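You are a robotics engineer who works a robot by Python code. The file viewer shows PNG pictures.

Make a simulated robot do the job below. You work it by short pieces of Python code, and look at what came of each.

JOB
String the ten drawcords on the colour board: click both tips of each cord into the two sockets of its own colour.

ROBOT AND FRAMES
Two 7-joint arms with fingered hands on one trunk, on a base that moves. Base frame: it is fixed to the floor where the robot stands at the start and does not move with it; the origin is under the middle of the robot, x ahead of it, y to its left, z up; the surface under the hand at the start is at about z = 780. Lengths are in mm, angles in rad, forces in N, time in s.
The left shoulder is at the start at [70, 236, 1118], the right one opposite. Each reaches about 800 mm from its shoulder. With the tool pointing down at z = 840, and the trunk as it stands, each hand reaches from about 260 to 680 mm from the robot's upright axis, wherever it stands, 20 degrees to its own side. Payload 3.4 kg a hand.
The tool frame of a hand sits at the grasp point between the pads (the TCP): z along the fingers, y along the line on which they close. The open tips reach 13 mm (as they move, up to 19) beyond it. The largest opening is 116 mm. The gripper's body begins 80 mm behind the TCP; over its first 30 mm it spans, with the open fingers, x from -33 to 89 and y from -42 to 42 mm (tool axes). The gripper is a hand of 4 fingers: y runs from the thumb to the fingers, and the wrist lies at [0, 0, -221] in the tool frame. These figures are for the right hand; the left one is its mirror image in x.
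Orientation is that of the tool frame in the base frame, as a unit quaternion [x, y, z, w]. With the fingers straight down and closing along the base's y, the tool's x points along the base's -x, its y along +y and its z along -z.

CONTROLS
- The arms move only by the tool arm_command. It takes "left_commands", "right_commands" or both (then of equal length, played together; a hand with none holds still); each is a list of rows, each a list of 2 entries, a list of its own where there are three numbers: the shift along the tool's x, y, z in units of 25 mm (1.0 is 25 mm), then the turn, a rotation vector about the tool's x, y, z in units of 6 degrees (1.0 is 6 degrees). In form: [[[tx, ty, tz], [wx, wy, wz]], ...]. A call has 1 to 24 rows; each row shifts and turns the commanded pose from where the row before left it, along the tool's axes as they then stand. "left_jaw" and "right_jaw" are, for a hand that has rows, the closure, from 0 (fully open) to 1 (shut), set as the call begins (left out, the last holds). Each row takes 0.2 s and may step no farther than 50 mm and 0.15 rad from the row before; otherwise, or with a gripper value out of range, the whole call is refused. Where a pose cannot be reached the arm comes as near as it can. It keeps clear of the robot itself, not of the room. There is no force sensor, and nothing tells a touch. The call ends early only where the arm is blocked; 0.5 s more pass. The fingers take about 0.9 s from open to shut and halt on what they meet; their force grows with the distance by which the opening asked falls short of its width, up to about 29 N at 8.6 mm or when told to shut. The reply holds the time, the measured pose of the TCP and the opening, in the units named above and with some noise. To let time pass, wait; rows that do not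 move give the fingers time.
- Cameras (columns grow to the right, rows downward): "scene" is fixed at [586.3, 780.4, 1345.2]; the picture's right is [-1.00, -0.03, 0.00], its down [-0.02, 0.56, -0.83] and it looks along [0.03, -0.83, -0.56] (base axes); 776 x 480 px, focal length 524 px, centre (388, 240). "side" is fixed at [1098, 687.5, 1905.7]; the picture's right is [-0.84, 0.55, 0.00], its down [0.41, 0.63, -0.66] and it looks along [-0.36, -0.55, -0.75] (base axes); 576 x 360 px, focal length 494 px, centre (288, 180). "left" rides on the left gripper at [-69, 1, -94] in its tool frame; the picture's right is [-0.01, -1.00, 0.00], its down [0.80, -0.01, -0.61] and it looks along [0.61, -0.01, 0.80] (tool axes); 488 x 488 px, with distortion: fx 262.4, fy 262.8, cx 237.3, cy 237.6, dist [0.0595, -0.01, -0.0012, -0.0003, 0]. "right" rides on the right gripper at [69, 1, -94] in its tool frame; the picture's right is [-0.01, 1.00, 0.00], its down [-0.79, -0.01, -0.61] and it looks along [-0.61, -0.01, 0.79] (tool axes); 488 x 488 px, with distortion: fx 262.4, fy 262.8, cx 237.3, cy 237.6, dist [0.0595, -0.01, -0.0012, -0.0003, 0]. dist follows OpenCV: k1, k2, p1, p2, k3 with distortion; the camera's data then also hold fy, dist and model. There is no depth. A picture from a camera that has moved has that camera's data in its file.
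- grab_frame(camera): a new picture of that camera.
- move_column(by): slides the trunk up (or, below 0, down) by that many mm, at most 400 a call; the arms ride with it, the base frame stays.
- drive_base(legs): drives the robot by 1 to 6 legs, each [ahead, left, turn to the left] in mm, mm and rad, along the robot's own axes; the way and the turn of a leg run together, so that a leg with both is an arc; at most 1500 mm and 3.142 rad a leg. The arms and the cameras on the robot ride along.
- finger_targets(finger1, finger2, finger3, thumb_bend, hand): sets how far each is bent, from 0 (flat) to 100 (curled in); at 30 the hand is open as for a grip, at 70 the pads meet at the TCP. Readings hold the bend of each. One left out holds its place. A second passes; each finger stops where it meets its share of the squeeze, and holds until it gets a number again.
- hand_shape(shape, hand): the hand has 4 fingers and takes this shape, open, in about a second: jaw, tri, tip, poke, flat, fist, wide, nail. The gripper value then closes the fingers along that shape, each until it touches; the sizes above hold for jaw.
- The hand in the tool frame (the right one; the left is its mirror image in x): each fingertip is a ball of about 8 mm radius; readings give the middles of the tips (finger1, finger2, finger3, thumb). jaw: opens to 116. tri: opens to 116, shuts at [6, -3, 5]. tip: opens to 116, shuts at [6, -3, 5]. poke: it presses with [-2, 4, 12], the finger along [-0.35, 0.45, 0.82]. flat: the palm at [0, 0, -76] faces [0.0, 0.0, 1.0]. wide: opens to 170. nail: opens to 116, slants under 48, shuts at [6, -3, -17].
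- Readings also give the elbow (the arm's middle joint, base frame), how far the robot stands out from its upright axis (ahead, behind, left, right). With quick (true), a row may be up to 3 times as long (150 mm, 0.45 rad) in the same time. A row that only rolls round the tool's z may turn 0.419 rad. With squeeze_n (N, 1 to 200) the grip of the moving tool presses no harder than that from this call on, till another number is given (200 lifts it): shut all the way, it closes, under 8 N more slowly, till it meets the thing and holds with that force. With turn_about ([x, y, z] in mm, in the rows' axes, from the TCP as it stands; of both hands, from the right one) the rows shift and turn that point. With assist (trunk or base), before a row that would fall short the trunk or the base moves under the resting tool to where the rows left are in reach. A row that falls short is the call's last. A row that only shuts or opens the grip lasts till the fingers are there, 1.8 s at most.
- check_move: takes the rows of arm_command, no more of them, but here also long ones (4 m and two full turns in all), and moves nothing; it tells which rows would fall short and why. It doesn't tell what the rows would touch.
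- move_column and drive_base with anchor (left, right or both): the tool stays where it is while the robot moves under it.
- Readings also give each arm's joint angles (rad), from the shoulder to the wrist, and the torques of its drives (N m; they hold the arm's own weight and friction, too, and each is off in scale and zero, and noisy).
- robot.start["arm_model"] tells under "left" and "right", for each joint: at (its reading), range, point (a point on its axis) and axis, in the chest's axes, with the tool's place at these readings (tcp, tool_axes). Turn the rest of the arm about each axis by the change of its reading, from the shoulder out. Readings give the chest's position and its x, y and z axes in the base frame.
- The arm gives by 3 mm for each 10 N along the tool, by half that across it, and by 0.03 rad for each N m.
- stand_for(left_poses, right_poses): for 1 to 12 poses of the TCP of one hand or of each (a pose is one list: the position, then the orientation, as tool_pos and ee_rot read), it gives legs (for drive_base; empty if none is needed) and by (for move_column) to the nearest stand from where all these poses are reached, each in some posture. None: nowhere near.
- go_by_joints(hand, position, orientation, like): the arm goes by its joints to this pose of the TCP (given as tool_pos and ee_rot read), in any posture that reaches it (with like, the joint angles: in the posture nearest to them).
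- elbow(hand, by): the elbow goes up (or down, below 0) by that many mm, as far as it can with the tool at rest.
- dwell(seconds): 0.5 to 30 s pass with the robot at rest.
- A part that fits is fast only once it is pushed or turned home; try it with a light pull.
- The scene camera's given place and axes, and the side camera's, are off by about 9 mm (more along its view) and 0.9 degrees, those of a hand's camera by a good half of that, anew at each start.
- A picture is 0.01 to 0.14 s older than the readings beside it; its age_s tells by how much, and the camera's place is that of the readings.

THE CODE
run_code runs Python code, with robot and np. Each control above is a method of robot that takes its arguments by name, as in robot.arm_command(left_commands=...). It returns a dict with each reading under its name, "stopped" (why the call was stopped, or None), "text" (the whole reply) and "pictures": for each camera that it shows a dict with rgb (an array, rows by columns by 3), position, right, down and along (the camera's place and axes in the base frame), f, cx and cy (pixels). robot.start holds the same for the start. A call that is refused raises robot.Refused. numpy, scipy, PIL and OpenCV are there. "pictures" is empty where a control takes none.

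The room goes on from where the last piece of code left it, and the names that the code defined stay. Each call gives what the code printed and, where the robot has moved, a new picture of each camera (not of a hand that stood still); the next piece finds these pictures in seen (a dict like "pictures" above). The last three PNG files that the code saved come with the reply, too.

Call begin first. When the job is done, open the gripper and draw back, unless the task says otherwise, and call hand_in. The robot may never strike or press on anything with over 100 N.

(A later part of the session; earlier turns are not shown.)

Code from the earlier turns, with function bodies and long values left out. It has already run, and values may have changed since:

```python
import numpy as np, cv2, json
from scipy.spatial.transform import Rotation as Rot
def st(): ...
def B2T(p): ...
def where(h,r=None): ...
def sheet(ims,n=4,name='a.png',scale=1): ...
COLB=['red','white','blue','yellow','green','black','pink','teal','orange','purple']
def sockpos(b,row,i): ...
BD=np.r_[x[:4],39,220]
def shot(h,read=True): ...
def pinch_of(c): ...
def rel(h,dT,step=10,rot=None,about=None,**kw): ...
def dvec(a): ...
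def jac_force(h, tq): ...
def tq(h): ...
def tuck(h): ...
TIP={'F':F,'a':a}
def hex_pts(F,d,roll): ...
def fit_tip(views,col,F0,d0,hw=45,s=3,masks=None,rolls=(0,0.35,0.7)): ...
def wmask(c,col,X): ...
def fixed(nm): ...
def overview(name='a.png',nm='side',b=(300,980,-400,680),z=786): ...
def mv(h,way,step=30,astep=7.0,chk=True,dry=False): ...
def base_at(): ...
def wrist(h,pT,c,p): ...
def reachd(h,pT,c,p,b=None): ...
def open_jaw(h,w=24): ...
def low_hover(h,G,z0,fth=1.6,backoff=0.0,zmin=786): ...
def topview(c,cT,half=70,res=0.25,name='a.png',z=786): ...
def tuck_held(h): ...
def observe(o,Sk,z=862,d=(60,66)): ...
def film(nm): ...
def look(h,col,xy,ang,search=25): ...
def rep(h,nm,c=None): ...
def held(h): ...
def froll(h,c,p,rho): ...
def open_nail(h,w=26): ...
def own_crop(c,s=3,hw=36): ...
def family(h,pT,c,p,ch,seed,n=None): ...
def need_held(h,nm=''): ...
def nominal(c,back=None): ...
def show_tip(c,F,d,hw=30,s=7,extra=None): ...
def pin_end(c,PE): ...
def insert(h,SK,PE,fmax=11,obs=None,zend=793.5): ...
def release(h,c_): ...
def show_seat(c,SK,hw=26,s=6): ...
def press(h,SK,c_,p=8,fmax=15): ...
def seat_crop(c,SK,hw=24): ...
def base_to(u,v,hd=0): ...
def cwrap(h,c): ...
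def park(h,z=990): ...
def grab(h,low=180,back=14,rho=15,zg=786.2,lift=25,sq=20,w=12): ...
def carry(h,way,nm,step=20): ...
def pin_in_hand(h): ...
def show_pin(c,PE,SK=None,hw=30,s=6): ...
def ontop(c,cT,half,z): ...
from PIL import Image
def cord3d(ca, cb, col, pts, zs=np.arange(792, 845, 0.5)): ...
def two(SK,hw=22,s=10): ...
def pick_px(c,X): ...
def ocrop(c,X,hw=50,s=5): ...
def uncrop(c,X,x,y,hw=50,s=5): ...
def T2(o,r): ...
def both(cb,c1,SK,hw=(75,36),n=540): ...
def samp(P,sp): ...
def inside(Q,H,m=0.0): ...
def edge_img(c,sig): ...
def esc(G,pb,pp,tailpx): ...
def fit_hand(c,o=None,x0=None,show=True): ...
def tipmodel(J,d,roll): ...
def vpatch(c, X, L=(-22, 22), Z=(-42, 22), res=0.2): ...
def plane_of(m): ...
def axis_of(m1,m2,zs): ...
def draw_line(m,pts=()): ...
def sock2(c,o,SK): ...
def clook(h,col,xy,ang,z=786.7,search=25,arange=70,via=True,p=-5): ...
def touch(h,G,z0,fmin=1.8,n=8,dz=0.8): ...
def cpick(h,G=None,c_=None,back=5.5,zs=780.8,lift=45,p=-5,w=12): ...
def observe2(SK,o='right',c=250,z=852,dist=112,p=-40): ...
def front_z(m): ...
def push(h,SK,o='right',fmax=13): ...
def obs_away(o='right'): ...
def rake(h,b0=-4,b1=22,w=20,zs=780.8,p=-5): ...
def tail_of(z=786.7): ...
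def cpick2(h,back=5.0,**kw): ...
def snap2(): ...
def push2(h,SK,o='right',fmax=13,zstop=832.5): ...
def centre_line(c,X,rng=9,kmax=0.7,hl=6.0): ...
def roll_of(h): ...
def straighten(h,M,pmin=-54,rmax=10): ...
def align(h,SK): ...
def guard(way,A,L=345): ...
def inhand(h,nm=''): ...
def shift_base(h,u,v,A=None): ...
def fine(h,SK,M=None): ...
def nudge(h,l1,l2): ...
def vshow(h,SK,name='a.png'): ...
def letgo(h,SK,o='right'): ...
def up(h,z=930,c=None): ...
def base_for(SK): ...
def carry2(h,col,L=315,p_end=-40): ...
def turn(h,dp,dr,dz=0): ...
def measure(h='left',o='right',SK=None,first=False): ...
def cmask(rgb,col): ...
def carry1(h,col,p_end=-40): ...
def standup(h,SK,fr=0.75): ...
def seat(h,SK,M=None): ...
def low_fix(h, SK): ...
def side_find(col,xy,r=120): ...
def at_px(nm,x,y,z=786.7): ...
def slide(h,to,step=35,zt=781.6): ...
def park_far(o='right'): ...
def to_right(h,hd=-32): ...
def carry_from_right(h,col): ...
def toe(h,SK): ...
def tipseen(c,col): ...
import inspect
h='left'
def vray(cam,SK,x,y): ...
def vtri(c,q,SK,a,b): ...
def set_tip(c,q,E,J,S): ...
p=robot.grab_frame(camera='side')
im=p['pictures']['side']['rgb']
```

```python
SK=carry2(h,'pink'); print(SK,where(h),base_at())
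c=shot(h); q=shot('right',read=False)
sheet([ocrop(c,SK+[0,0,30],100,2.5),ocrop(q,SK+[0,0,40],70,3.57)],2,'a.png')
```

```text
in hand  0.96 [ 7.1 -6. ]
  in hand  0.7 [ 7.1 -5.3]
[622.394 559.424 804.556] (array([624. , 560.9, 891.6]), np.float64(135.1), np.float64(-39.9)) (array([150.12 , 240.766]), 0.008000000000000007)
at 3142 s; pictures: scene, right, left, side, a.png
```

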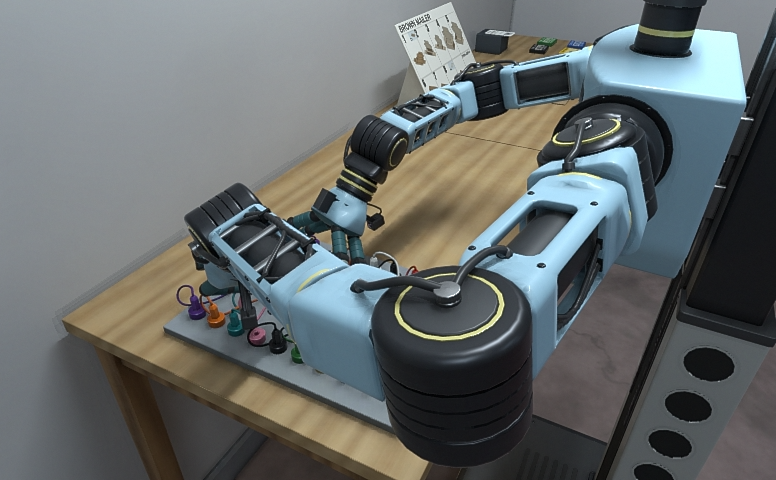

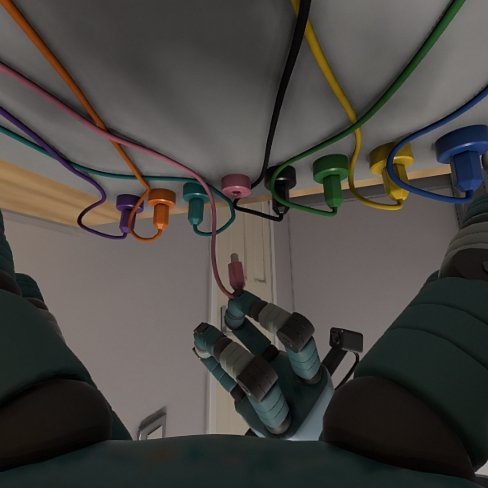

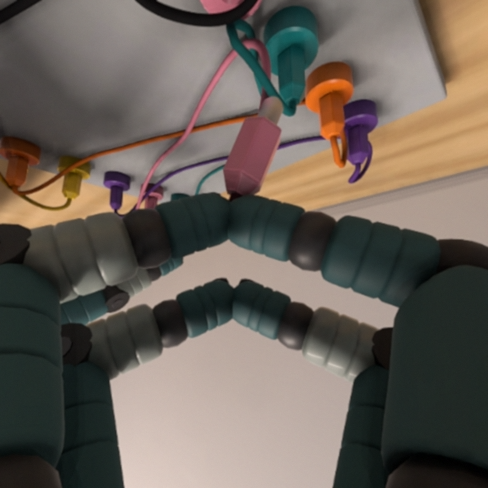

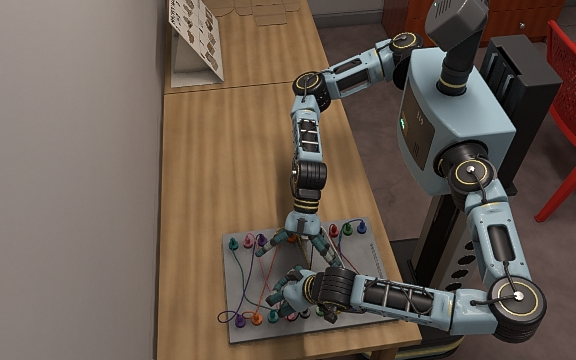

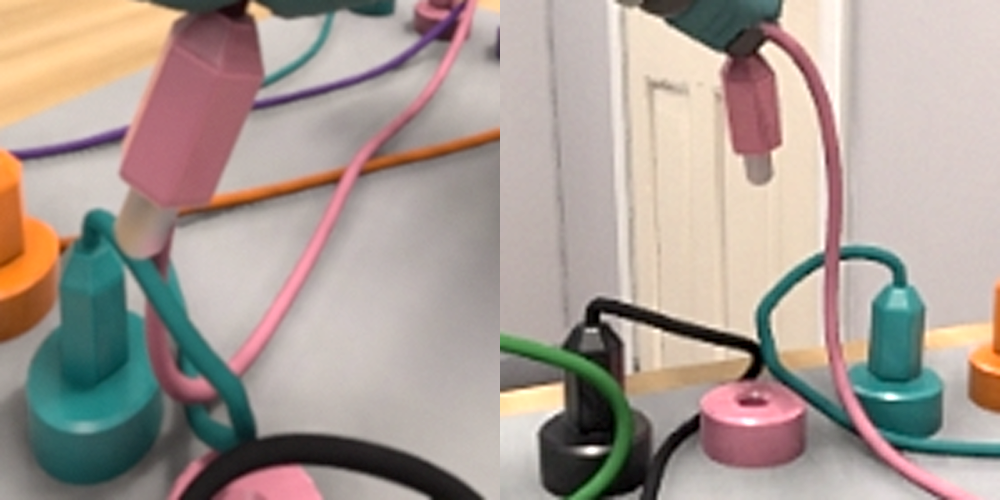

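```python
M=measure(h,first=True); print(M['J'].round(1),M['E'].round(1),M['d'].round(2))
sheet(M['ims'],2,'a.png')
```

```text
  lean [11.5 13.9] Jt [-23.9  -1.6  -2.8] s 0.48 0.44 w 7.2 6.0 Ez 850.1
[625.1 563.2 883.3] [632.2 571.6 850.1] [ 0.2   0.24 -0.95]
at 3142 s; pictures: scene, side, a.png
```

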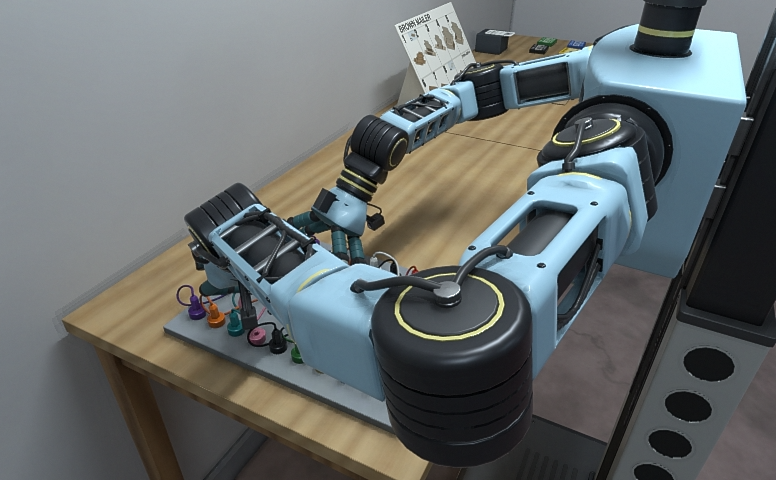

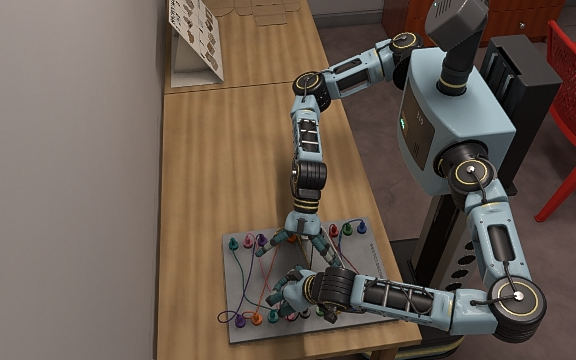

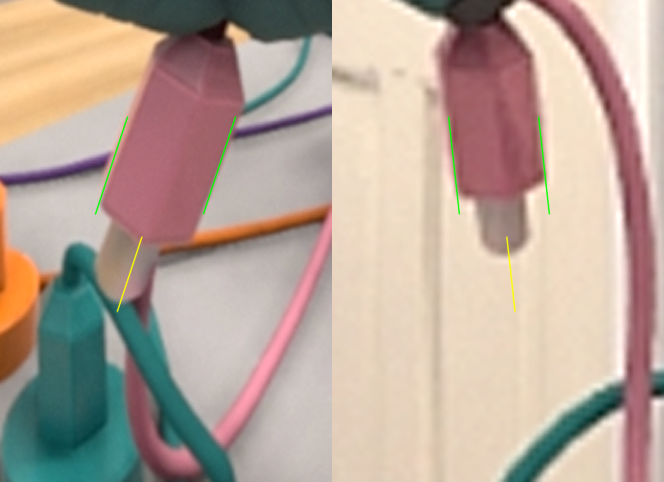

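```python
rv=straighten(h,M,rmax=12); E=M['J']+Rot.from_rotvec(rv).apply(M['E']-M['J']); e=np.r_[SK[:2]-E[:2],830-E[2]]; print(np.degrees(rv).round(1),e.round(1))
rel(h,e,step=5,rot=rv,about=TIP['Jt'])
M=measure(h,first=True); print(M['J'].round(1),M['E'].round(1),M['d'].round(2),where(h),roll_of(h))
sheet(M['ims'],2,'c.png')
vshow(h,SK)
```

```text
[-9.6  7.2  0. ] [ -5.5  -6.5 -18.5]
  lean [8.1 7.9] Jt [-21.2  -0.1  -6.1] s 0.51 0.50 w 7.2 6.2 Ez 834.7
[617.6 555.4 869.1] [622.5 560.3 834.7] [ 0.14  0.14 -0.98] (array([618. , 554. , 873.7]), np.float64(134.9), np.float64(-41.9)) -11.690454548597803
at 3145 s; pictures: scene, left, side, c.png, a.png
```

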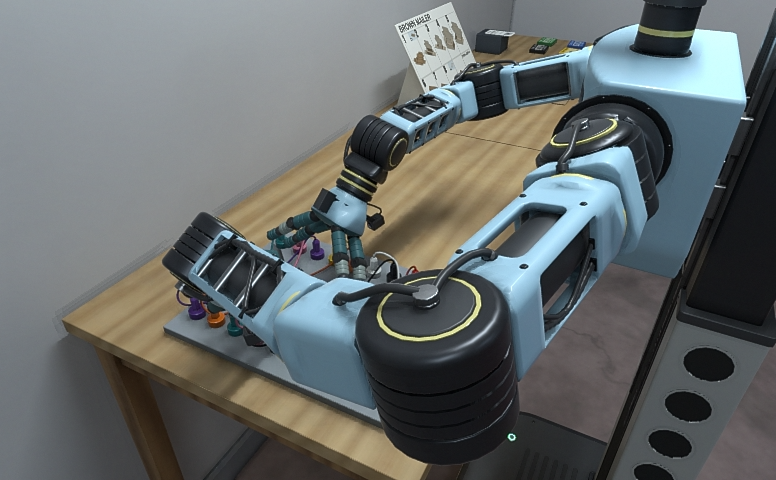

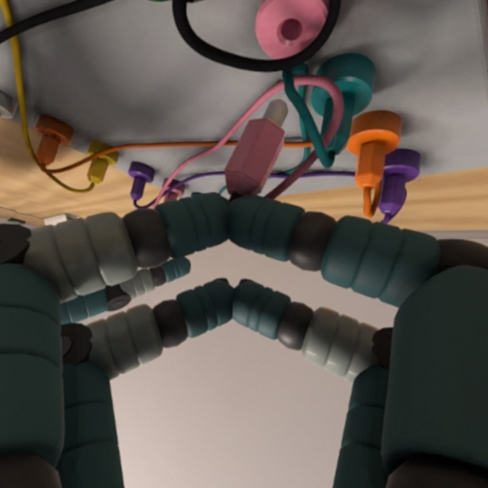

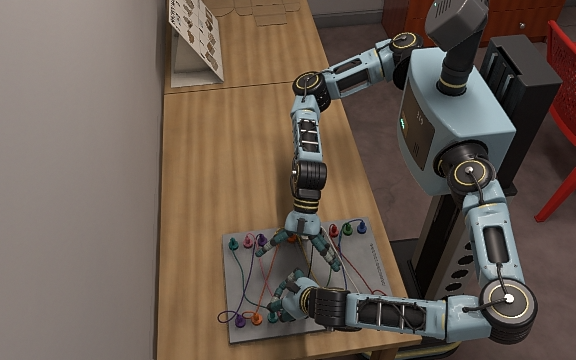

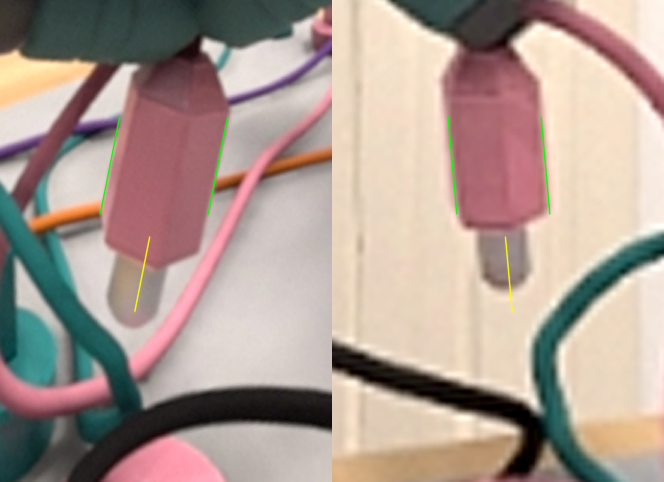

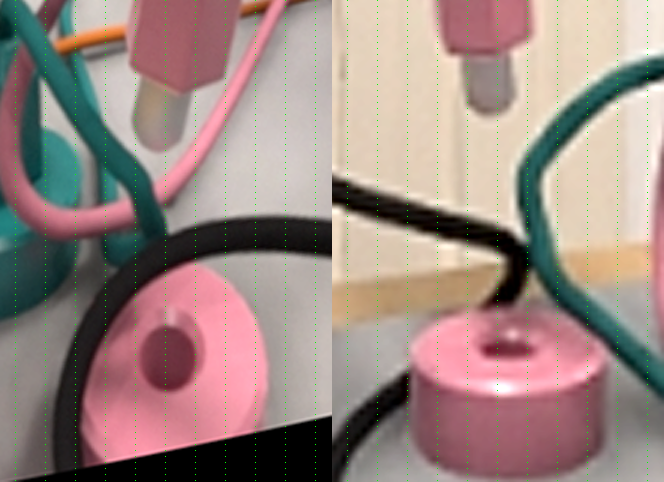

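```python
c=shot(h); q=shot('right',read=False)
def dens(P,n=120):
    P=np.array(P,float); s=np.r_[0,np.cumsum(np.hypot(*np.diff(P,axis=0).T))]; t=np.linspace(0,s[-1],n); return np.c_[np.interp(t,s,P[:,0]),np.interp(t,s,P[:,1])]
def sres(a,b):
    (o1,d1),(o2,d2)=vray(c,SK,*a),vray(q,SK,b[0]-332,b[1]); n=np.cross(d1,d2); n/=np.linalg.norm(n); return (o2-o1)@n
S,r=vtri(c,q,SK,(170,350),(507,343)); b0=sres((170,350),(507,343)); print('S',S.round(1),r,b0)
E,r=vtri(c,q,SK,(155,135),(492,110)); print('E',(E-S).round(1),r,sres((155,135),(492,110)))
for nm,own,obs in [('black',[(332,235),(250,233),(170,248),(120,285),(85,350),(68,420),(70,480)],[(340,192),(380,205),(420,218),(460,230),(500,243),(520,260),(505,295)]),('teal',[(10,10),(60,100),(110,160),(140,195),(155,235),(130,255),(110,250)],[(640,75),(600,95),(545,145),(528,180),(535,240),(560,290)])]:
    D=dens(own)
    for b in obs:
        v=np.array([sres(a,b)-b0 for a in D]); idx=np.where(v[:-1]*v[1:]<0)[0]
        if len(idx)==0: idx=[np.argmin(abs(v))]
        print(nm,b,[((vtri(c,q,SK,D[i],b)[0]-S).round(1).tolist(),D[i].round().tolist(),round(v[i],1)) for i in idx])
print(B2T(c['position'])-S,B2T(q['position'])-S)
```

```text
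S [622.8 558.8 805.8] [1.0, 1.0] 1.9444751283462953
E [-0.6  3.1 30.4] [0.6, 0.6] 1.283930777743751
black (340, 192) [([-22.7, -4.9, 25.1], [332.0, 235.0], np.float64(-3.6))]
black (380, 205) [([-19.7, -7.7, 23.1], [332.0, 235.0], np.float64(-0.4))]
black (420, 218) [([-14.4, -7.0, 20.5], [292.0, 234.0], np.float64(0.1)), ([-5.6, 20.6, 10.9], [69.0, 447.0], np.float64(-0.0))]
black (460, 230) [([-8.5, -5.3, 17.7], [245.0, 234.0], np.float64(0.1)), ([-1.0, 15.9, 10.1], [78.0, 380.0], np.float64(-0.2))]
black (500, 243) [([-1.6, -1.8, 14.0], [188.0, 245.0], np.float64(0.1)), ([2.5, 9.1, 10.0], [105.0, 313.0], np.float64(-0.0))]
black (520, 260) [([0.9, -2.4, 11.6], [177.0, 247.0], np.float64(0.1)), ([4.3, 6.1, 8.4], [114.0, 297.0], np.float64(-0.1))]
black (505, 295) [([-4.8, -11.7, 11.1], [252.0, 233.0], np.float64(0.2)), ([4.4, 12.1, 1.5], [76.0, 387.0], np.float64(-0.2))]
teal (640, 75) [([22.8, 6.2, 32.2], [34.0, 53.0], np.float64(-0.2))]
teal (600, 95) [([16.9, 6.7, 29.9], [53.0, 88.0], np.float64(-0.3))]
teal (545, 145) [([7.5, 4.6, 24.3], [107.0, 156.0], np.float64(-0.0))]
teal (528, 180) [([4.1, 2.5, 20.5], [135.0, 189.0], np.float64(-0.1))]
teal (535, 240) [([4.0, -0.6, 13.5], [152.0, 226.0], np.float64(-0.3)), ([5.4, 3.6, 11.8], [123.0, 253.0], np.float64(0.2))]
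teal (560, 290) [([7.9, -0.4, 6.5], [131.0, 254.0], np.float64(-1.0))]
[-57.72   58.126  91.57 ] [ -75.89  -202.458   88.906]
at 3145 s; pictures: scene, side
```

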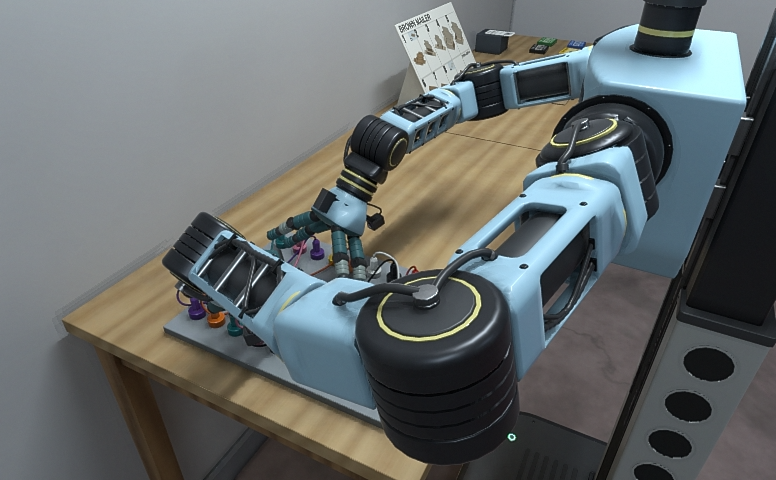

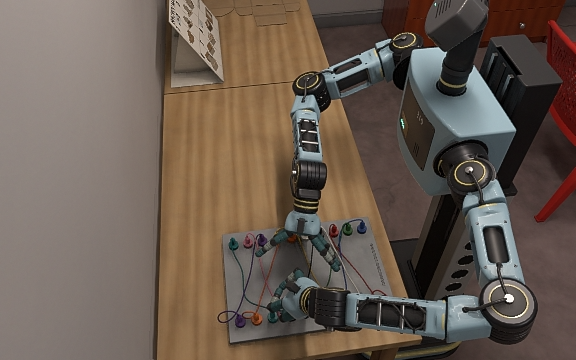

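```python
S0=S.copy()
turn(h,8,0,0)
M=measure(h,first=True); print(M['J'].round(1),M['E'].round(1),M['d'].round(2),where(h),roll_of(h))
rel(h,[S0[0]-5-M['E'][0],S0[1]-19-M['E'][1],0],step=4)
rel(h,[0,0,-13],step=3)
vshow(h,SK)
c=shot(h); q=shot('right',read=False); sheet([ocrop(c,SK+[0,0,20],100,2.5),ocrop(q,SK+[0,0,20],50,5)],2,'b.png')
```

```text
lean [3.  8.3] Jt [-21.3  -1.1  -5.2] s 0.44 0.50 w 7.2 6.0 Ez 833.6
[617.9 555.  868.2] [619.8 560.1 833.6] [ 0.05  0.14 -0.99] (array([617.7, 554.1, 873.2]), np.float64(136.5), np.float64(-33.6)) -11.731766734866577
at 3153 s; pictures: scene, left, side, a.png, b.png
```

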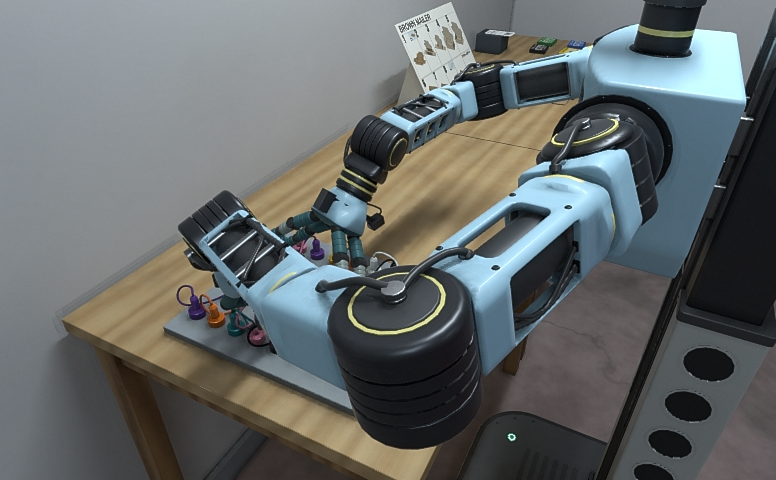

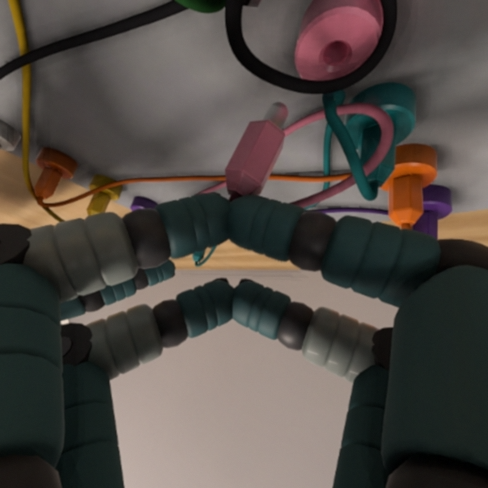

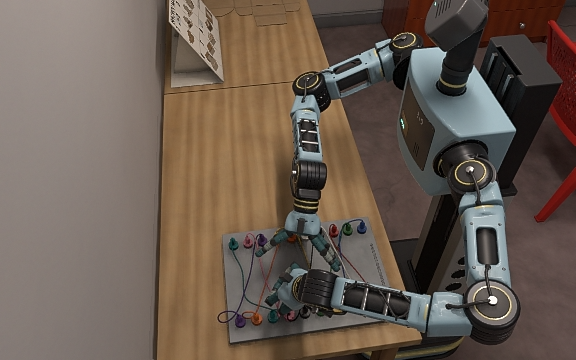

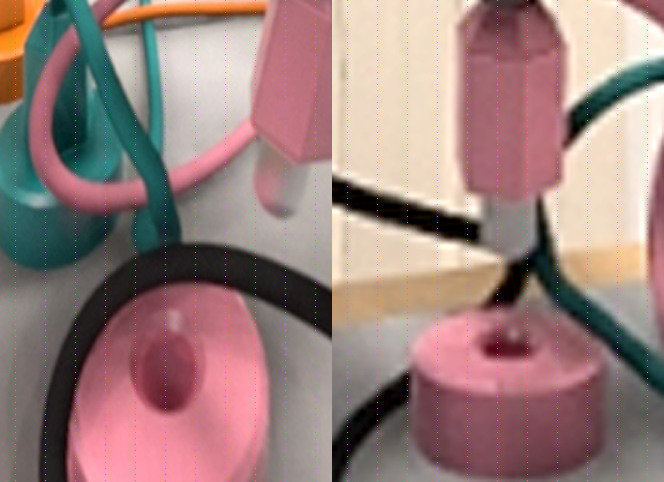

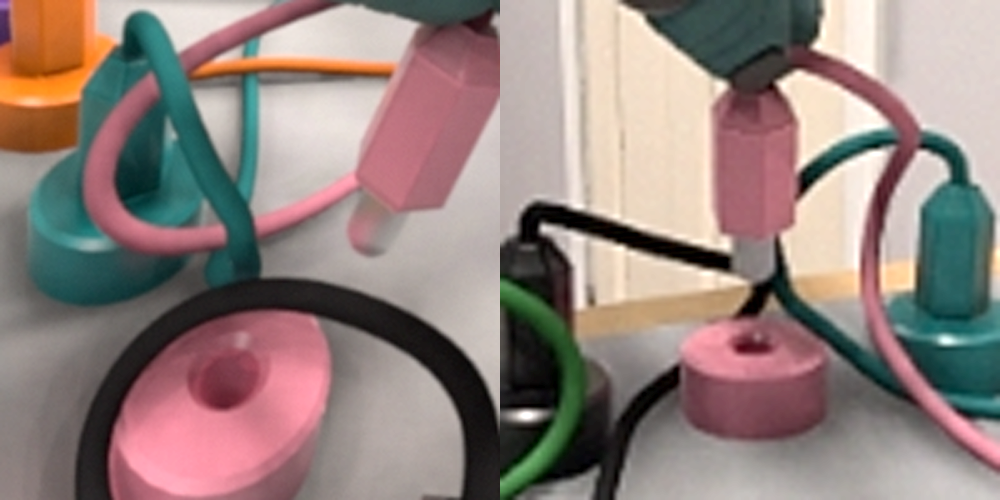

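```python
S,r=vtri(c,q,SK,(167,362),(507,343)); E,r2=vtri(c,q,SK,(277,200),(507,248)); print(S.round(1),r,(E-S).round(1),r2, (pin_end(c,TIP['Et'])-S).round(1))
rel(h,[0,0,4.0-(E-S)[2]],step=3)
D=(S-E); D[2]=0
rel(h,D*0.6,step=2)
vshow(h,SK)
c=shot(h); q=shot('right',read=False); sheet([ocrop(c,SK+[0,0,20],100,2.5),ocrop(q,SK+[0,0,20],50,5)],2,'b.png')
```

```text
[622.7 559.5 805.4] [1.3, 1.3] [ -5.4 -14.6  18.1] [1.2, 1.2] [ -4.9 -18.4  14. ]
at 3156 s; pictures: scene, left, side, a.png, b.png
```

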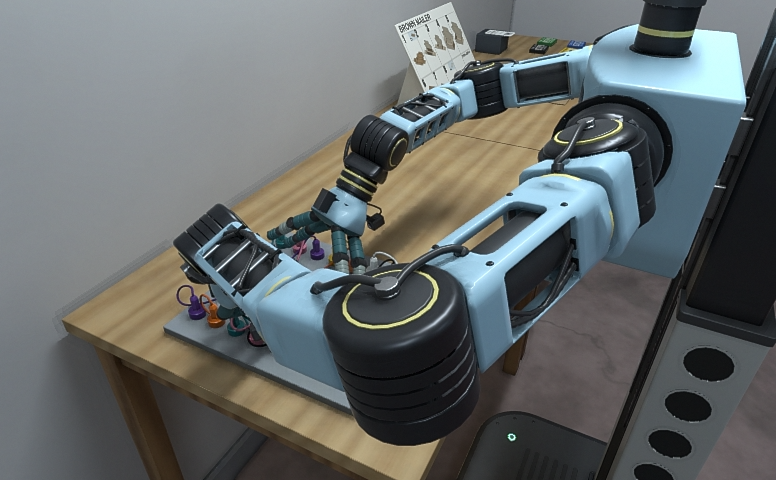

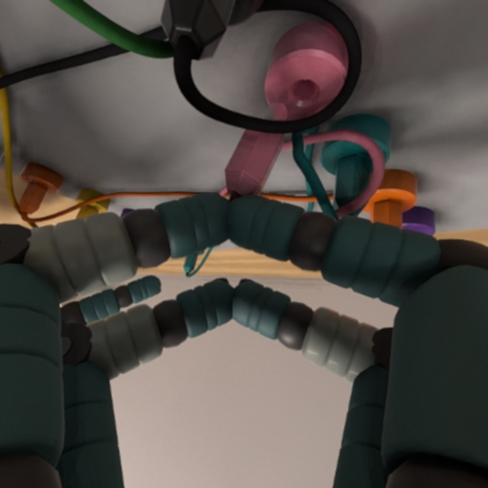

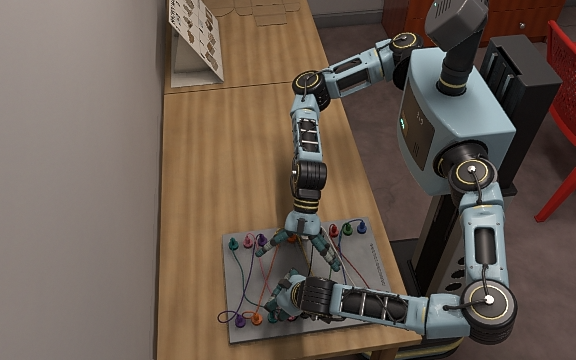

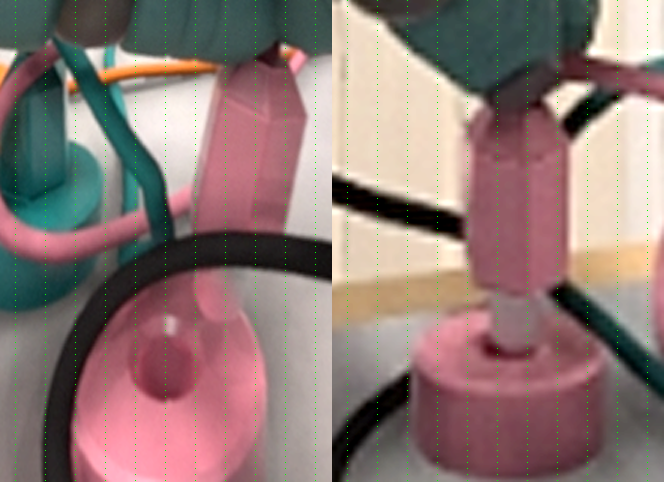

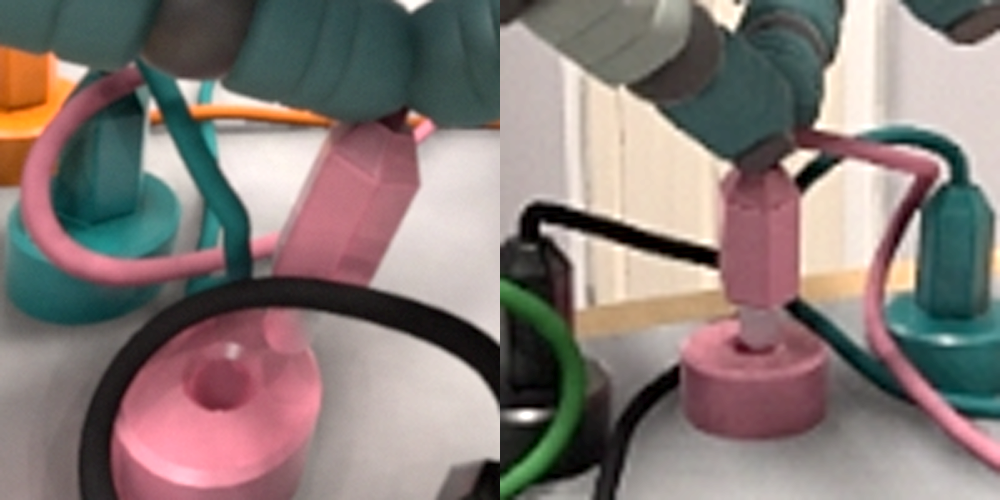

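```python
S,r=vtri(c,q,SK,(165,360),(508,343)); E,r2=vtri(c,q,SK,(218,303),(518,343)); J,r3=vtri(c,q,SK,(268,60),(516,105)); print(S.round(1),r,(E-S).round(1),r2,(J-S).round(1),r3)
set_tip(c,q,E,J,S)
D=(S-E); D[2]=max(0,3.0-(E-S)[2])
rel(h,D,step=1.5)
vshow(h,SK)
c=shot(h); q=shot('right',read=False); sheet([ocrop(c,SK+[0,0,20],100,2.5),ocrop(q,SK+[0,0,20],50,5)],2,'b.png')
```

```text
[623.  559.7 805.3] [1.2, 1.2] [-1.7 -8.3  3.5] [1.1, 1.1] [ -4.5 -15.9  36.1] [1.0, 1.0]
Et [-41.1 -14.3  16.3] Jt [-21.6  -0.3  -7.4] d [ 0.09  0.23 -0.97]
at 3159 s; pictures: scene, left, side, a.png, b.png
```

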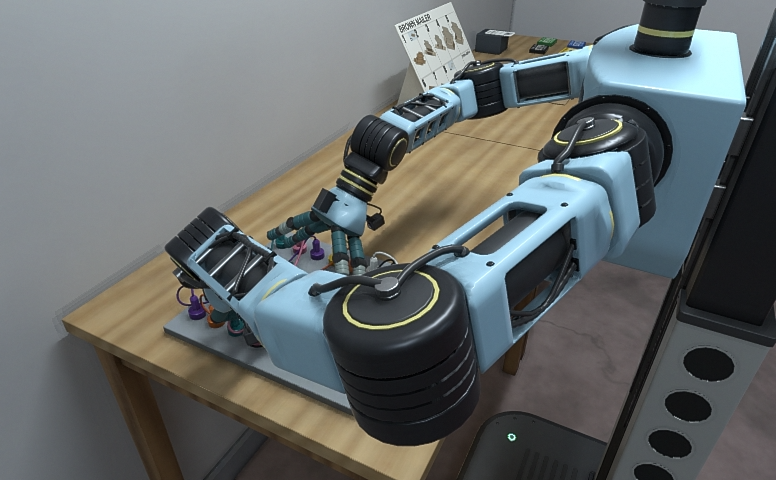

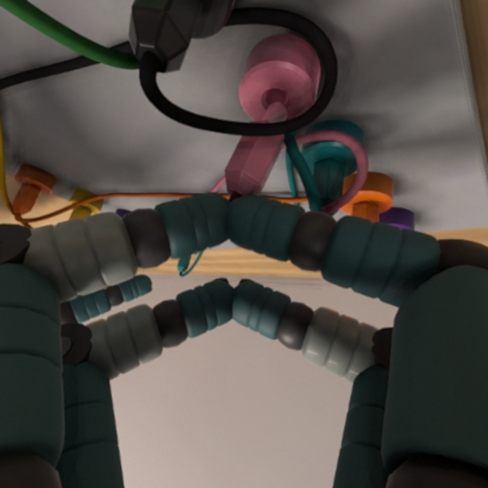

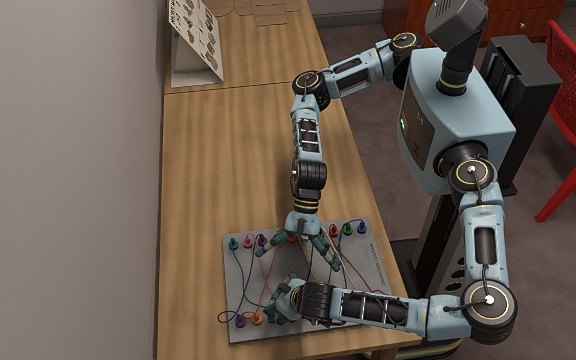

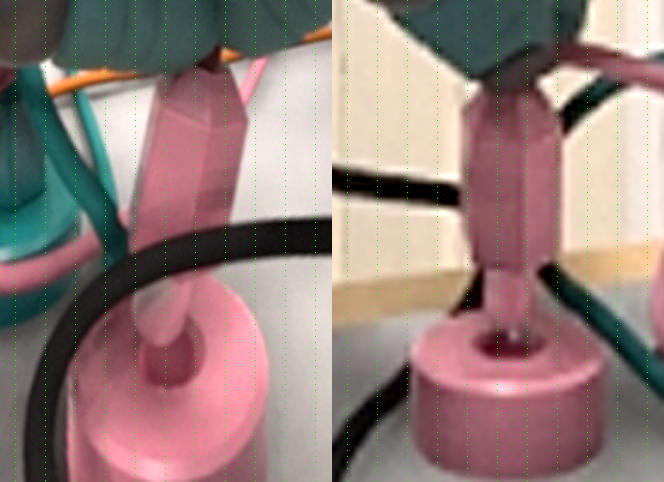

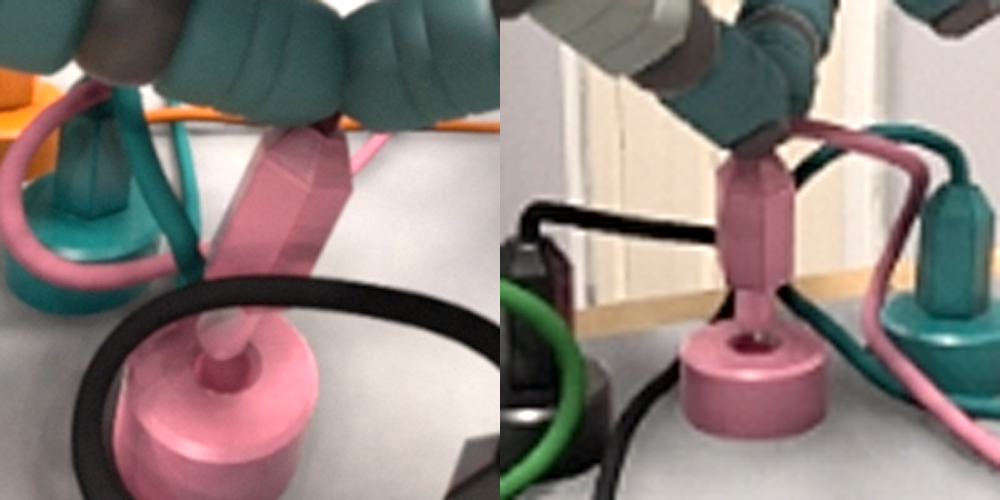

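```python
M=TIP['M']; M['c']=c; M['q']=q; M['J']=pin_end(c,TIP['Jt']); M['E']=pin_end(c,TIP['Et']); print((M['E']-S).round(1))
nudge(h,0.7,0); toe(h,SK); vshow(h,SK)
```

```text
[1.1 0.5 4. ]
nudge [-0.3 -0.7]
  enter [(807.5, 0.2), (806.1, -0.1), (804.1, 0.3), (803.1, 2.4), (801.7, 2.8), (802.6, 4.0)]
at 3168 s; pictures: scene, left, side, b.png, a.png
```

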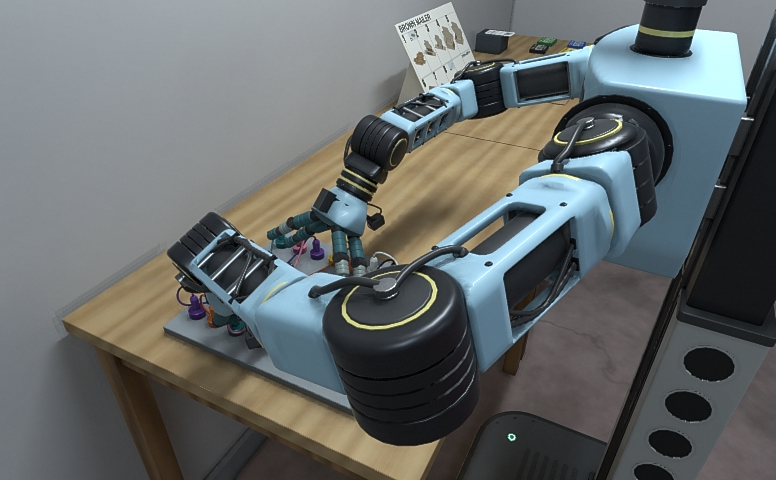

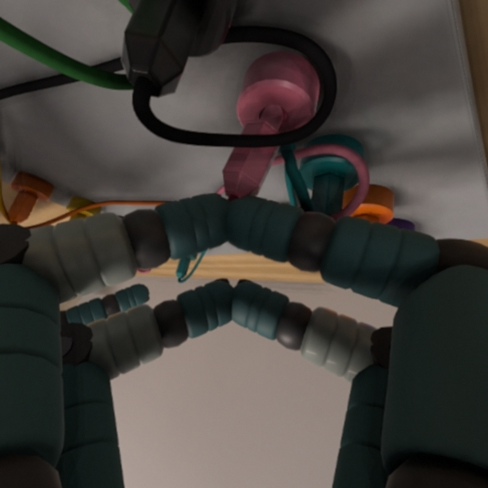

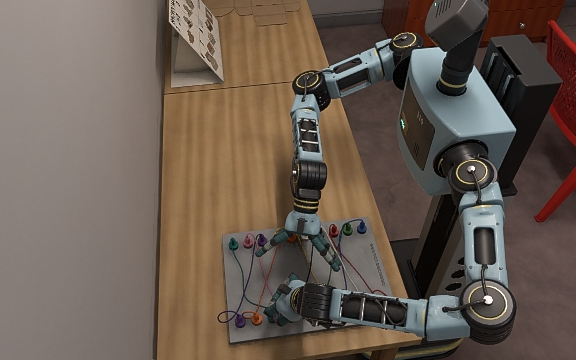

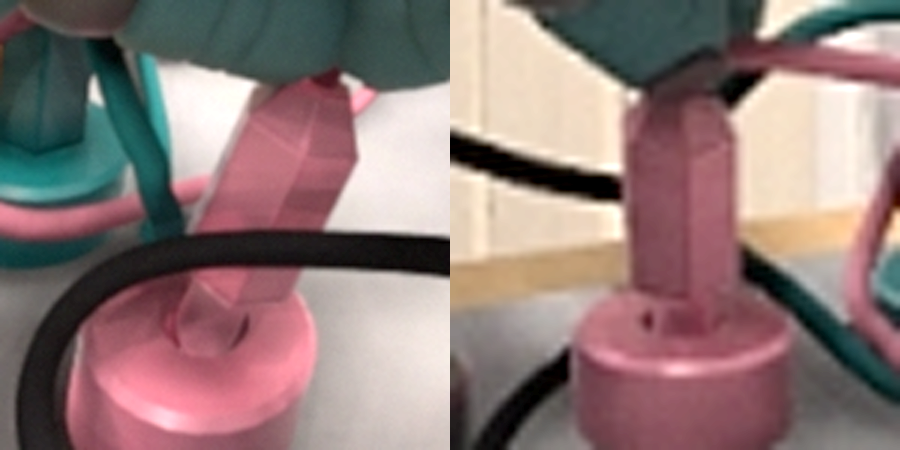

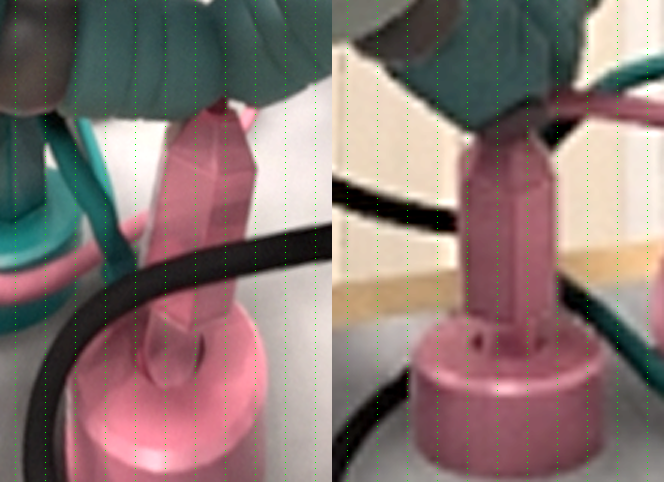

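```python
c=shot(h); q=shot('right',read=False)
J,r2=vtri(c,q,SK,(214,112),(507,135)); S,r3=vtri(c,q,SK,(171,358),(508,342)); print((J-S).round(1),r2,r3,(pin_end(c,TIP['Jt'])-S).round(1))
M=TIP['M']; M['c']=c; M['q']=q; M['J']=J; M['E']=S.copy()
standup(h,SK,fr=0.8)
turn(h,0,7,0); st(); print(where(h),roll_of(h))
vshow(h,SK); print(jac_force(h,tq(h)-TIP['t0']).round(1))
```

```text
[-2.1 -7.2 30.1] [0.6, 0.6] [1.4, 1.4] [-1.9 -6.8 29.8]
  standup [[-0.1, -0.4, 4.4], [-0.2, -0.3, 3.3], [-0.2, -0.3, 3.1]]
(array([622.8, 555.1, 837.6]), np.float64(136.5), np.float64(-33.9)) -4.90056616993825
[-1.  -0.3  4.3]
at 3175 s; pictures: scene, left, side, a.png
```

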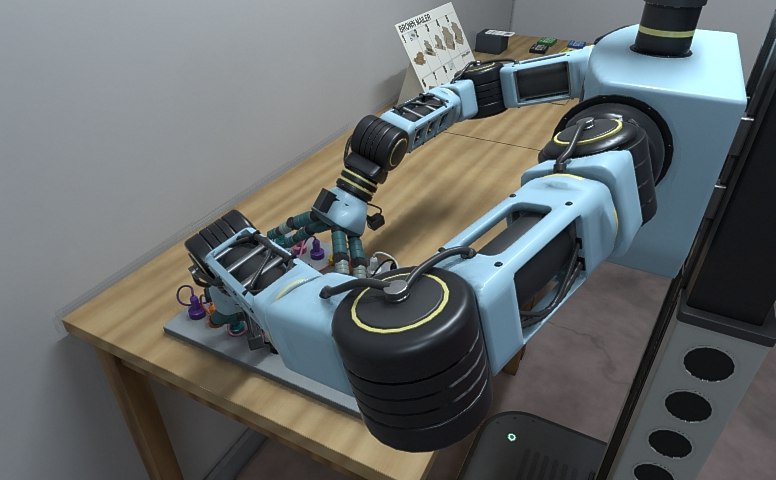

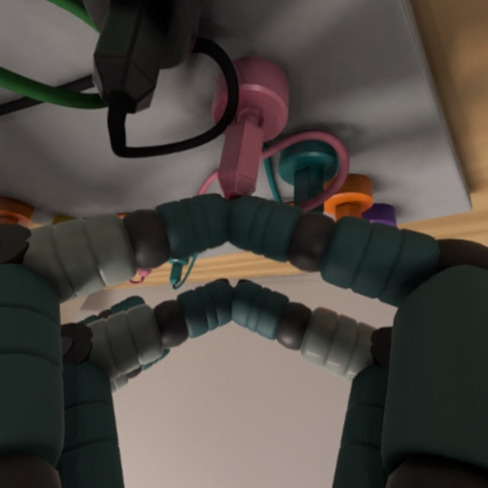

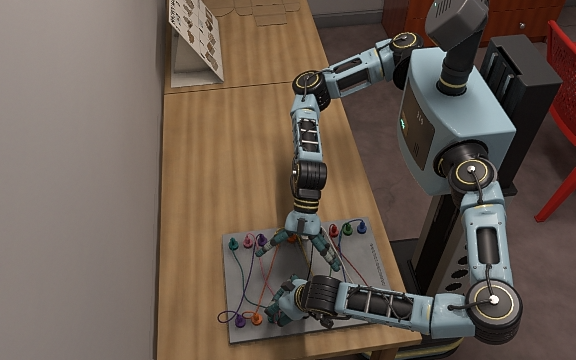

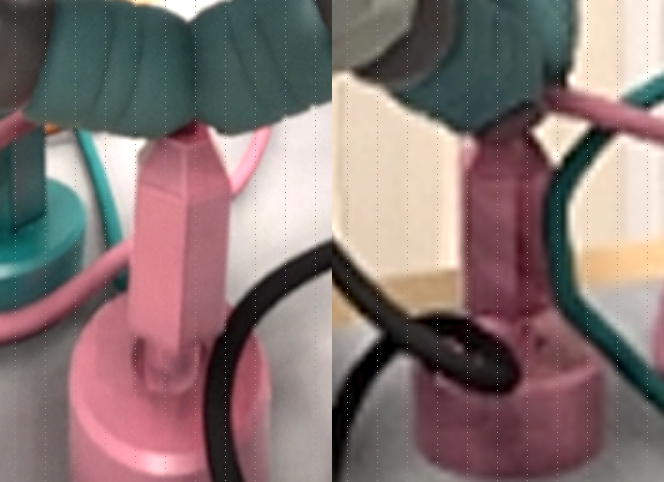

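```python
c=shot(h); q=shot('right',read=False); M['c']=c; M['q']=q
nudge(h,-1.3,0.2)
push2(h,SK,zstop=834)
c=shot(h); q=shot('right',read=False)
sheet([ocrop(c,SK+[0,0,14],60,4.5),ocrop(q,SK+[0,0,14],27,10)],2,'a.png')
```

```text
nudge [0.7 1.2]
  push [(836.5, 6.2), (835.9, 8.0), (834.9, 8.3), (833.2, 10.1), (833.1, 11.7), (830.4, 10.6), (830.3, 13.8)] lat [-0.9 -0.5]
at 3188 s; pictures: scene, left, side, a.png
```

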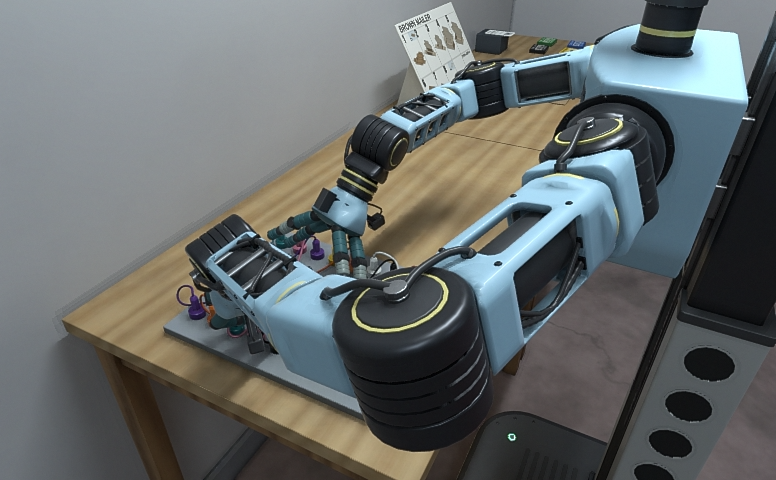

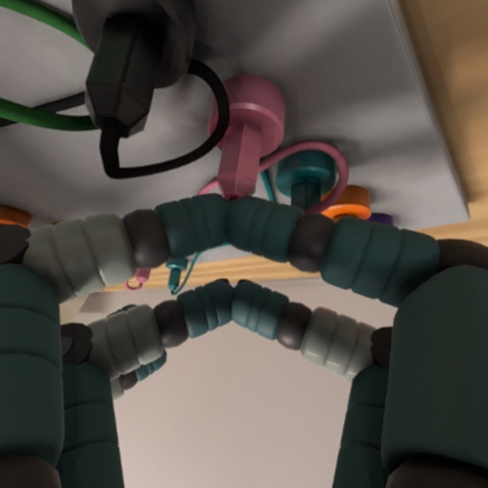

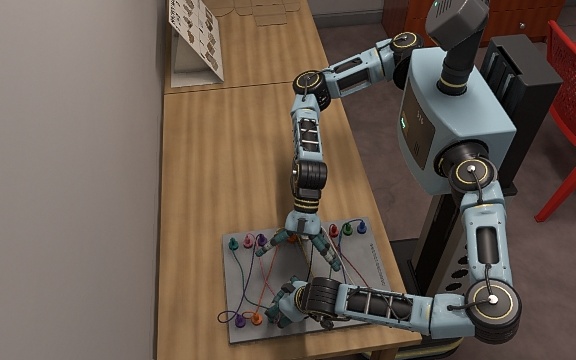

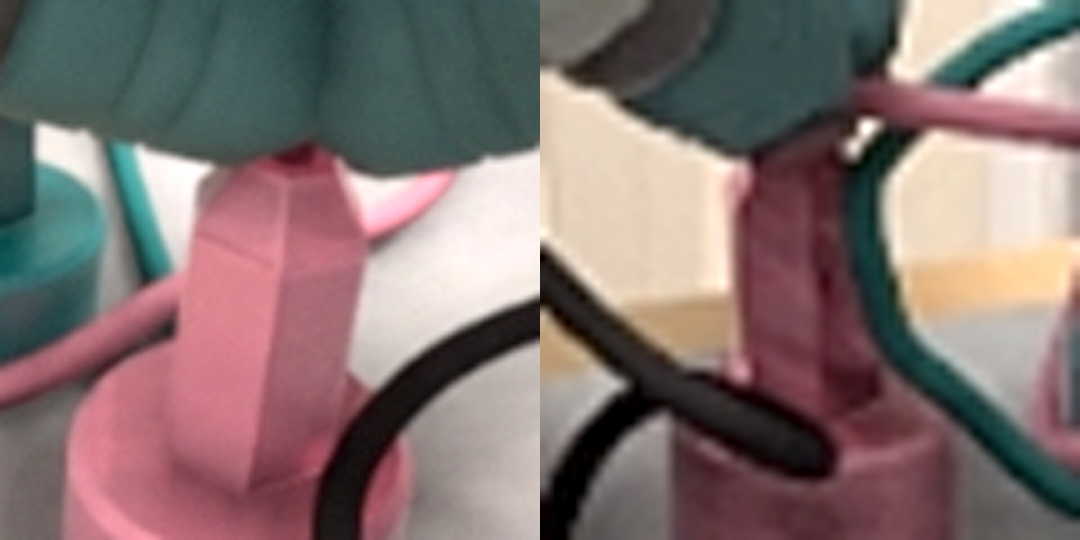

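```python
rel(h,[0,0,-1.2]); c=shot(h); f=jac_force(h,tq(h)-TIP['t0']); print(pinch_of(c).round(1),f.round(1)); TIP['f']=f[2]
print(letgo(h,SK))
```

```text
[622.8 558.  830.4] [-1.1  0.3 15.8]
  pull [(830.9, 6.8), (831.1, 4.1), (831.1, 3.7), (832.0, 2.0), (831.8, -0.9), (832.5, -1.4), (833.3, -4.1)]
True
at 3202 s; pictures: scene, left, side, b.png
```

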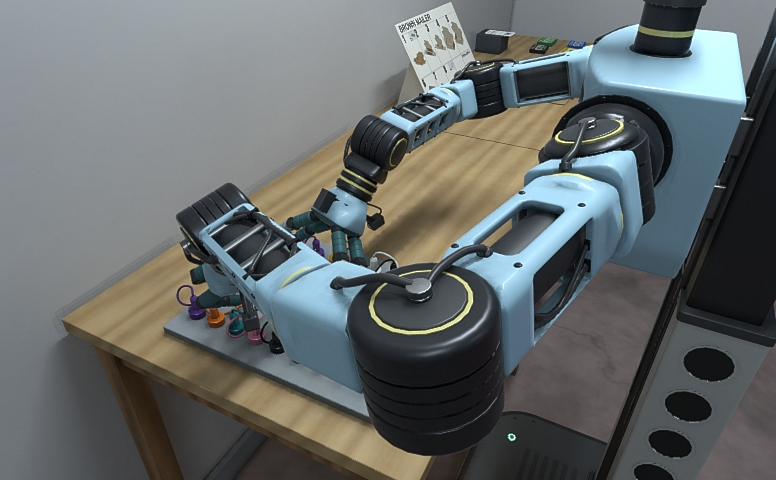

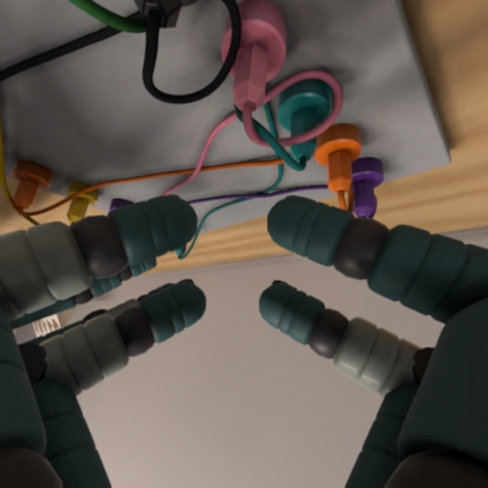

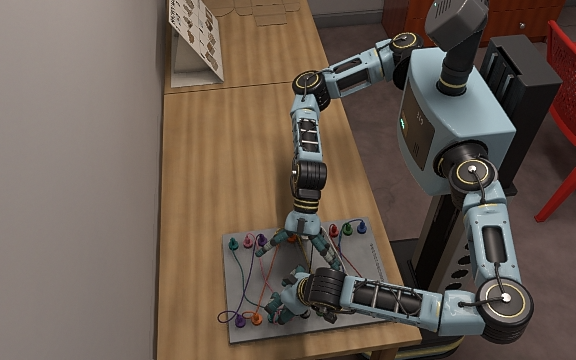

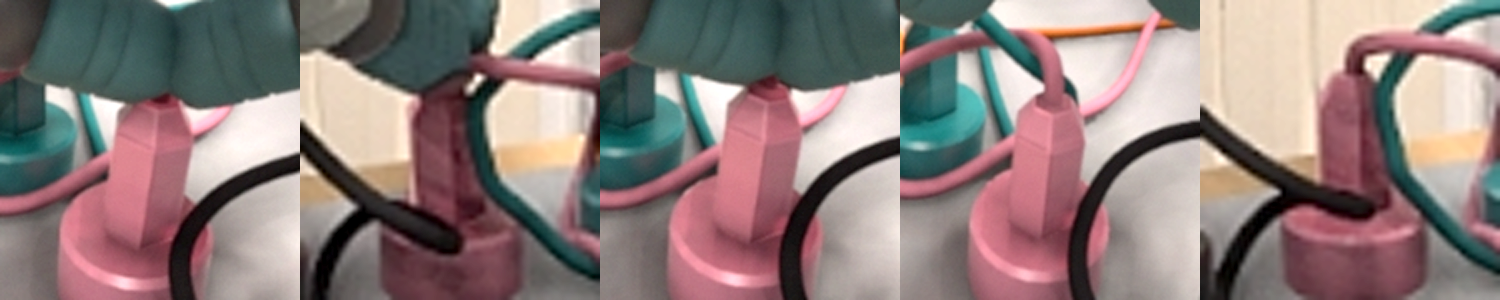

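```python
up(h,980,170)
def vcrop(q,S,name=''):
    im,l,z,e,n,o_=vpatch(q,np.array([S[0],S[1],805.5]),L=(-17,17),Z=(-14,33),res=0.125)
    im=im.astype(np.float32); im=(np.clip(im/max(110,np.percentile(im,99)),0,1)**0.8*255).astype(np.uint8); im=np.ascontiguousarray(im)
    cv2.putText(im,name,(4,16),cv2.FONT_HERSHEY_SIMPLEX,0.55,(0,255,0),1); return im
def multi(o,n=4):
    qs=[shot(o,read=(k==0)) for k in range(n)]; q=dict(qs[0]); q['rgb']=np.mean([x['rgb'].astype(np.float32) for x in qs],0).astype(np.uint8); return q
VB={}
def lookB(i,idx,c=262,z=850,dist=75):
    S=sockpos(BD,1,i); X=np.r_[S[:2],z]+dist*dvec(c); x=where('right')[0]
    mv('right',[(X,c,-42)],step=15); q=multi('right')
    for k in idx: VB[k]=vcrop(q,sockpos(BD,1,k),'B%d %s'%(k,COLB[k]))
    return q
print(where('right'))
q=lookB(6,[5,6,7]); sheet([VB[k] for k in (5,6,7)],3,'a.png')
```

```text
(array([584.8, 452.1, 852.6]), np.float64(250.0), np.float64(-39.9))
at 3206 s; pictures: scene, right, left, side, a.png
```

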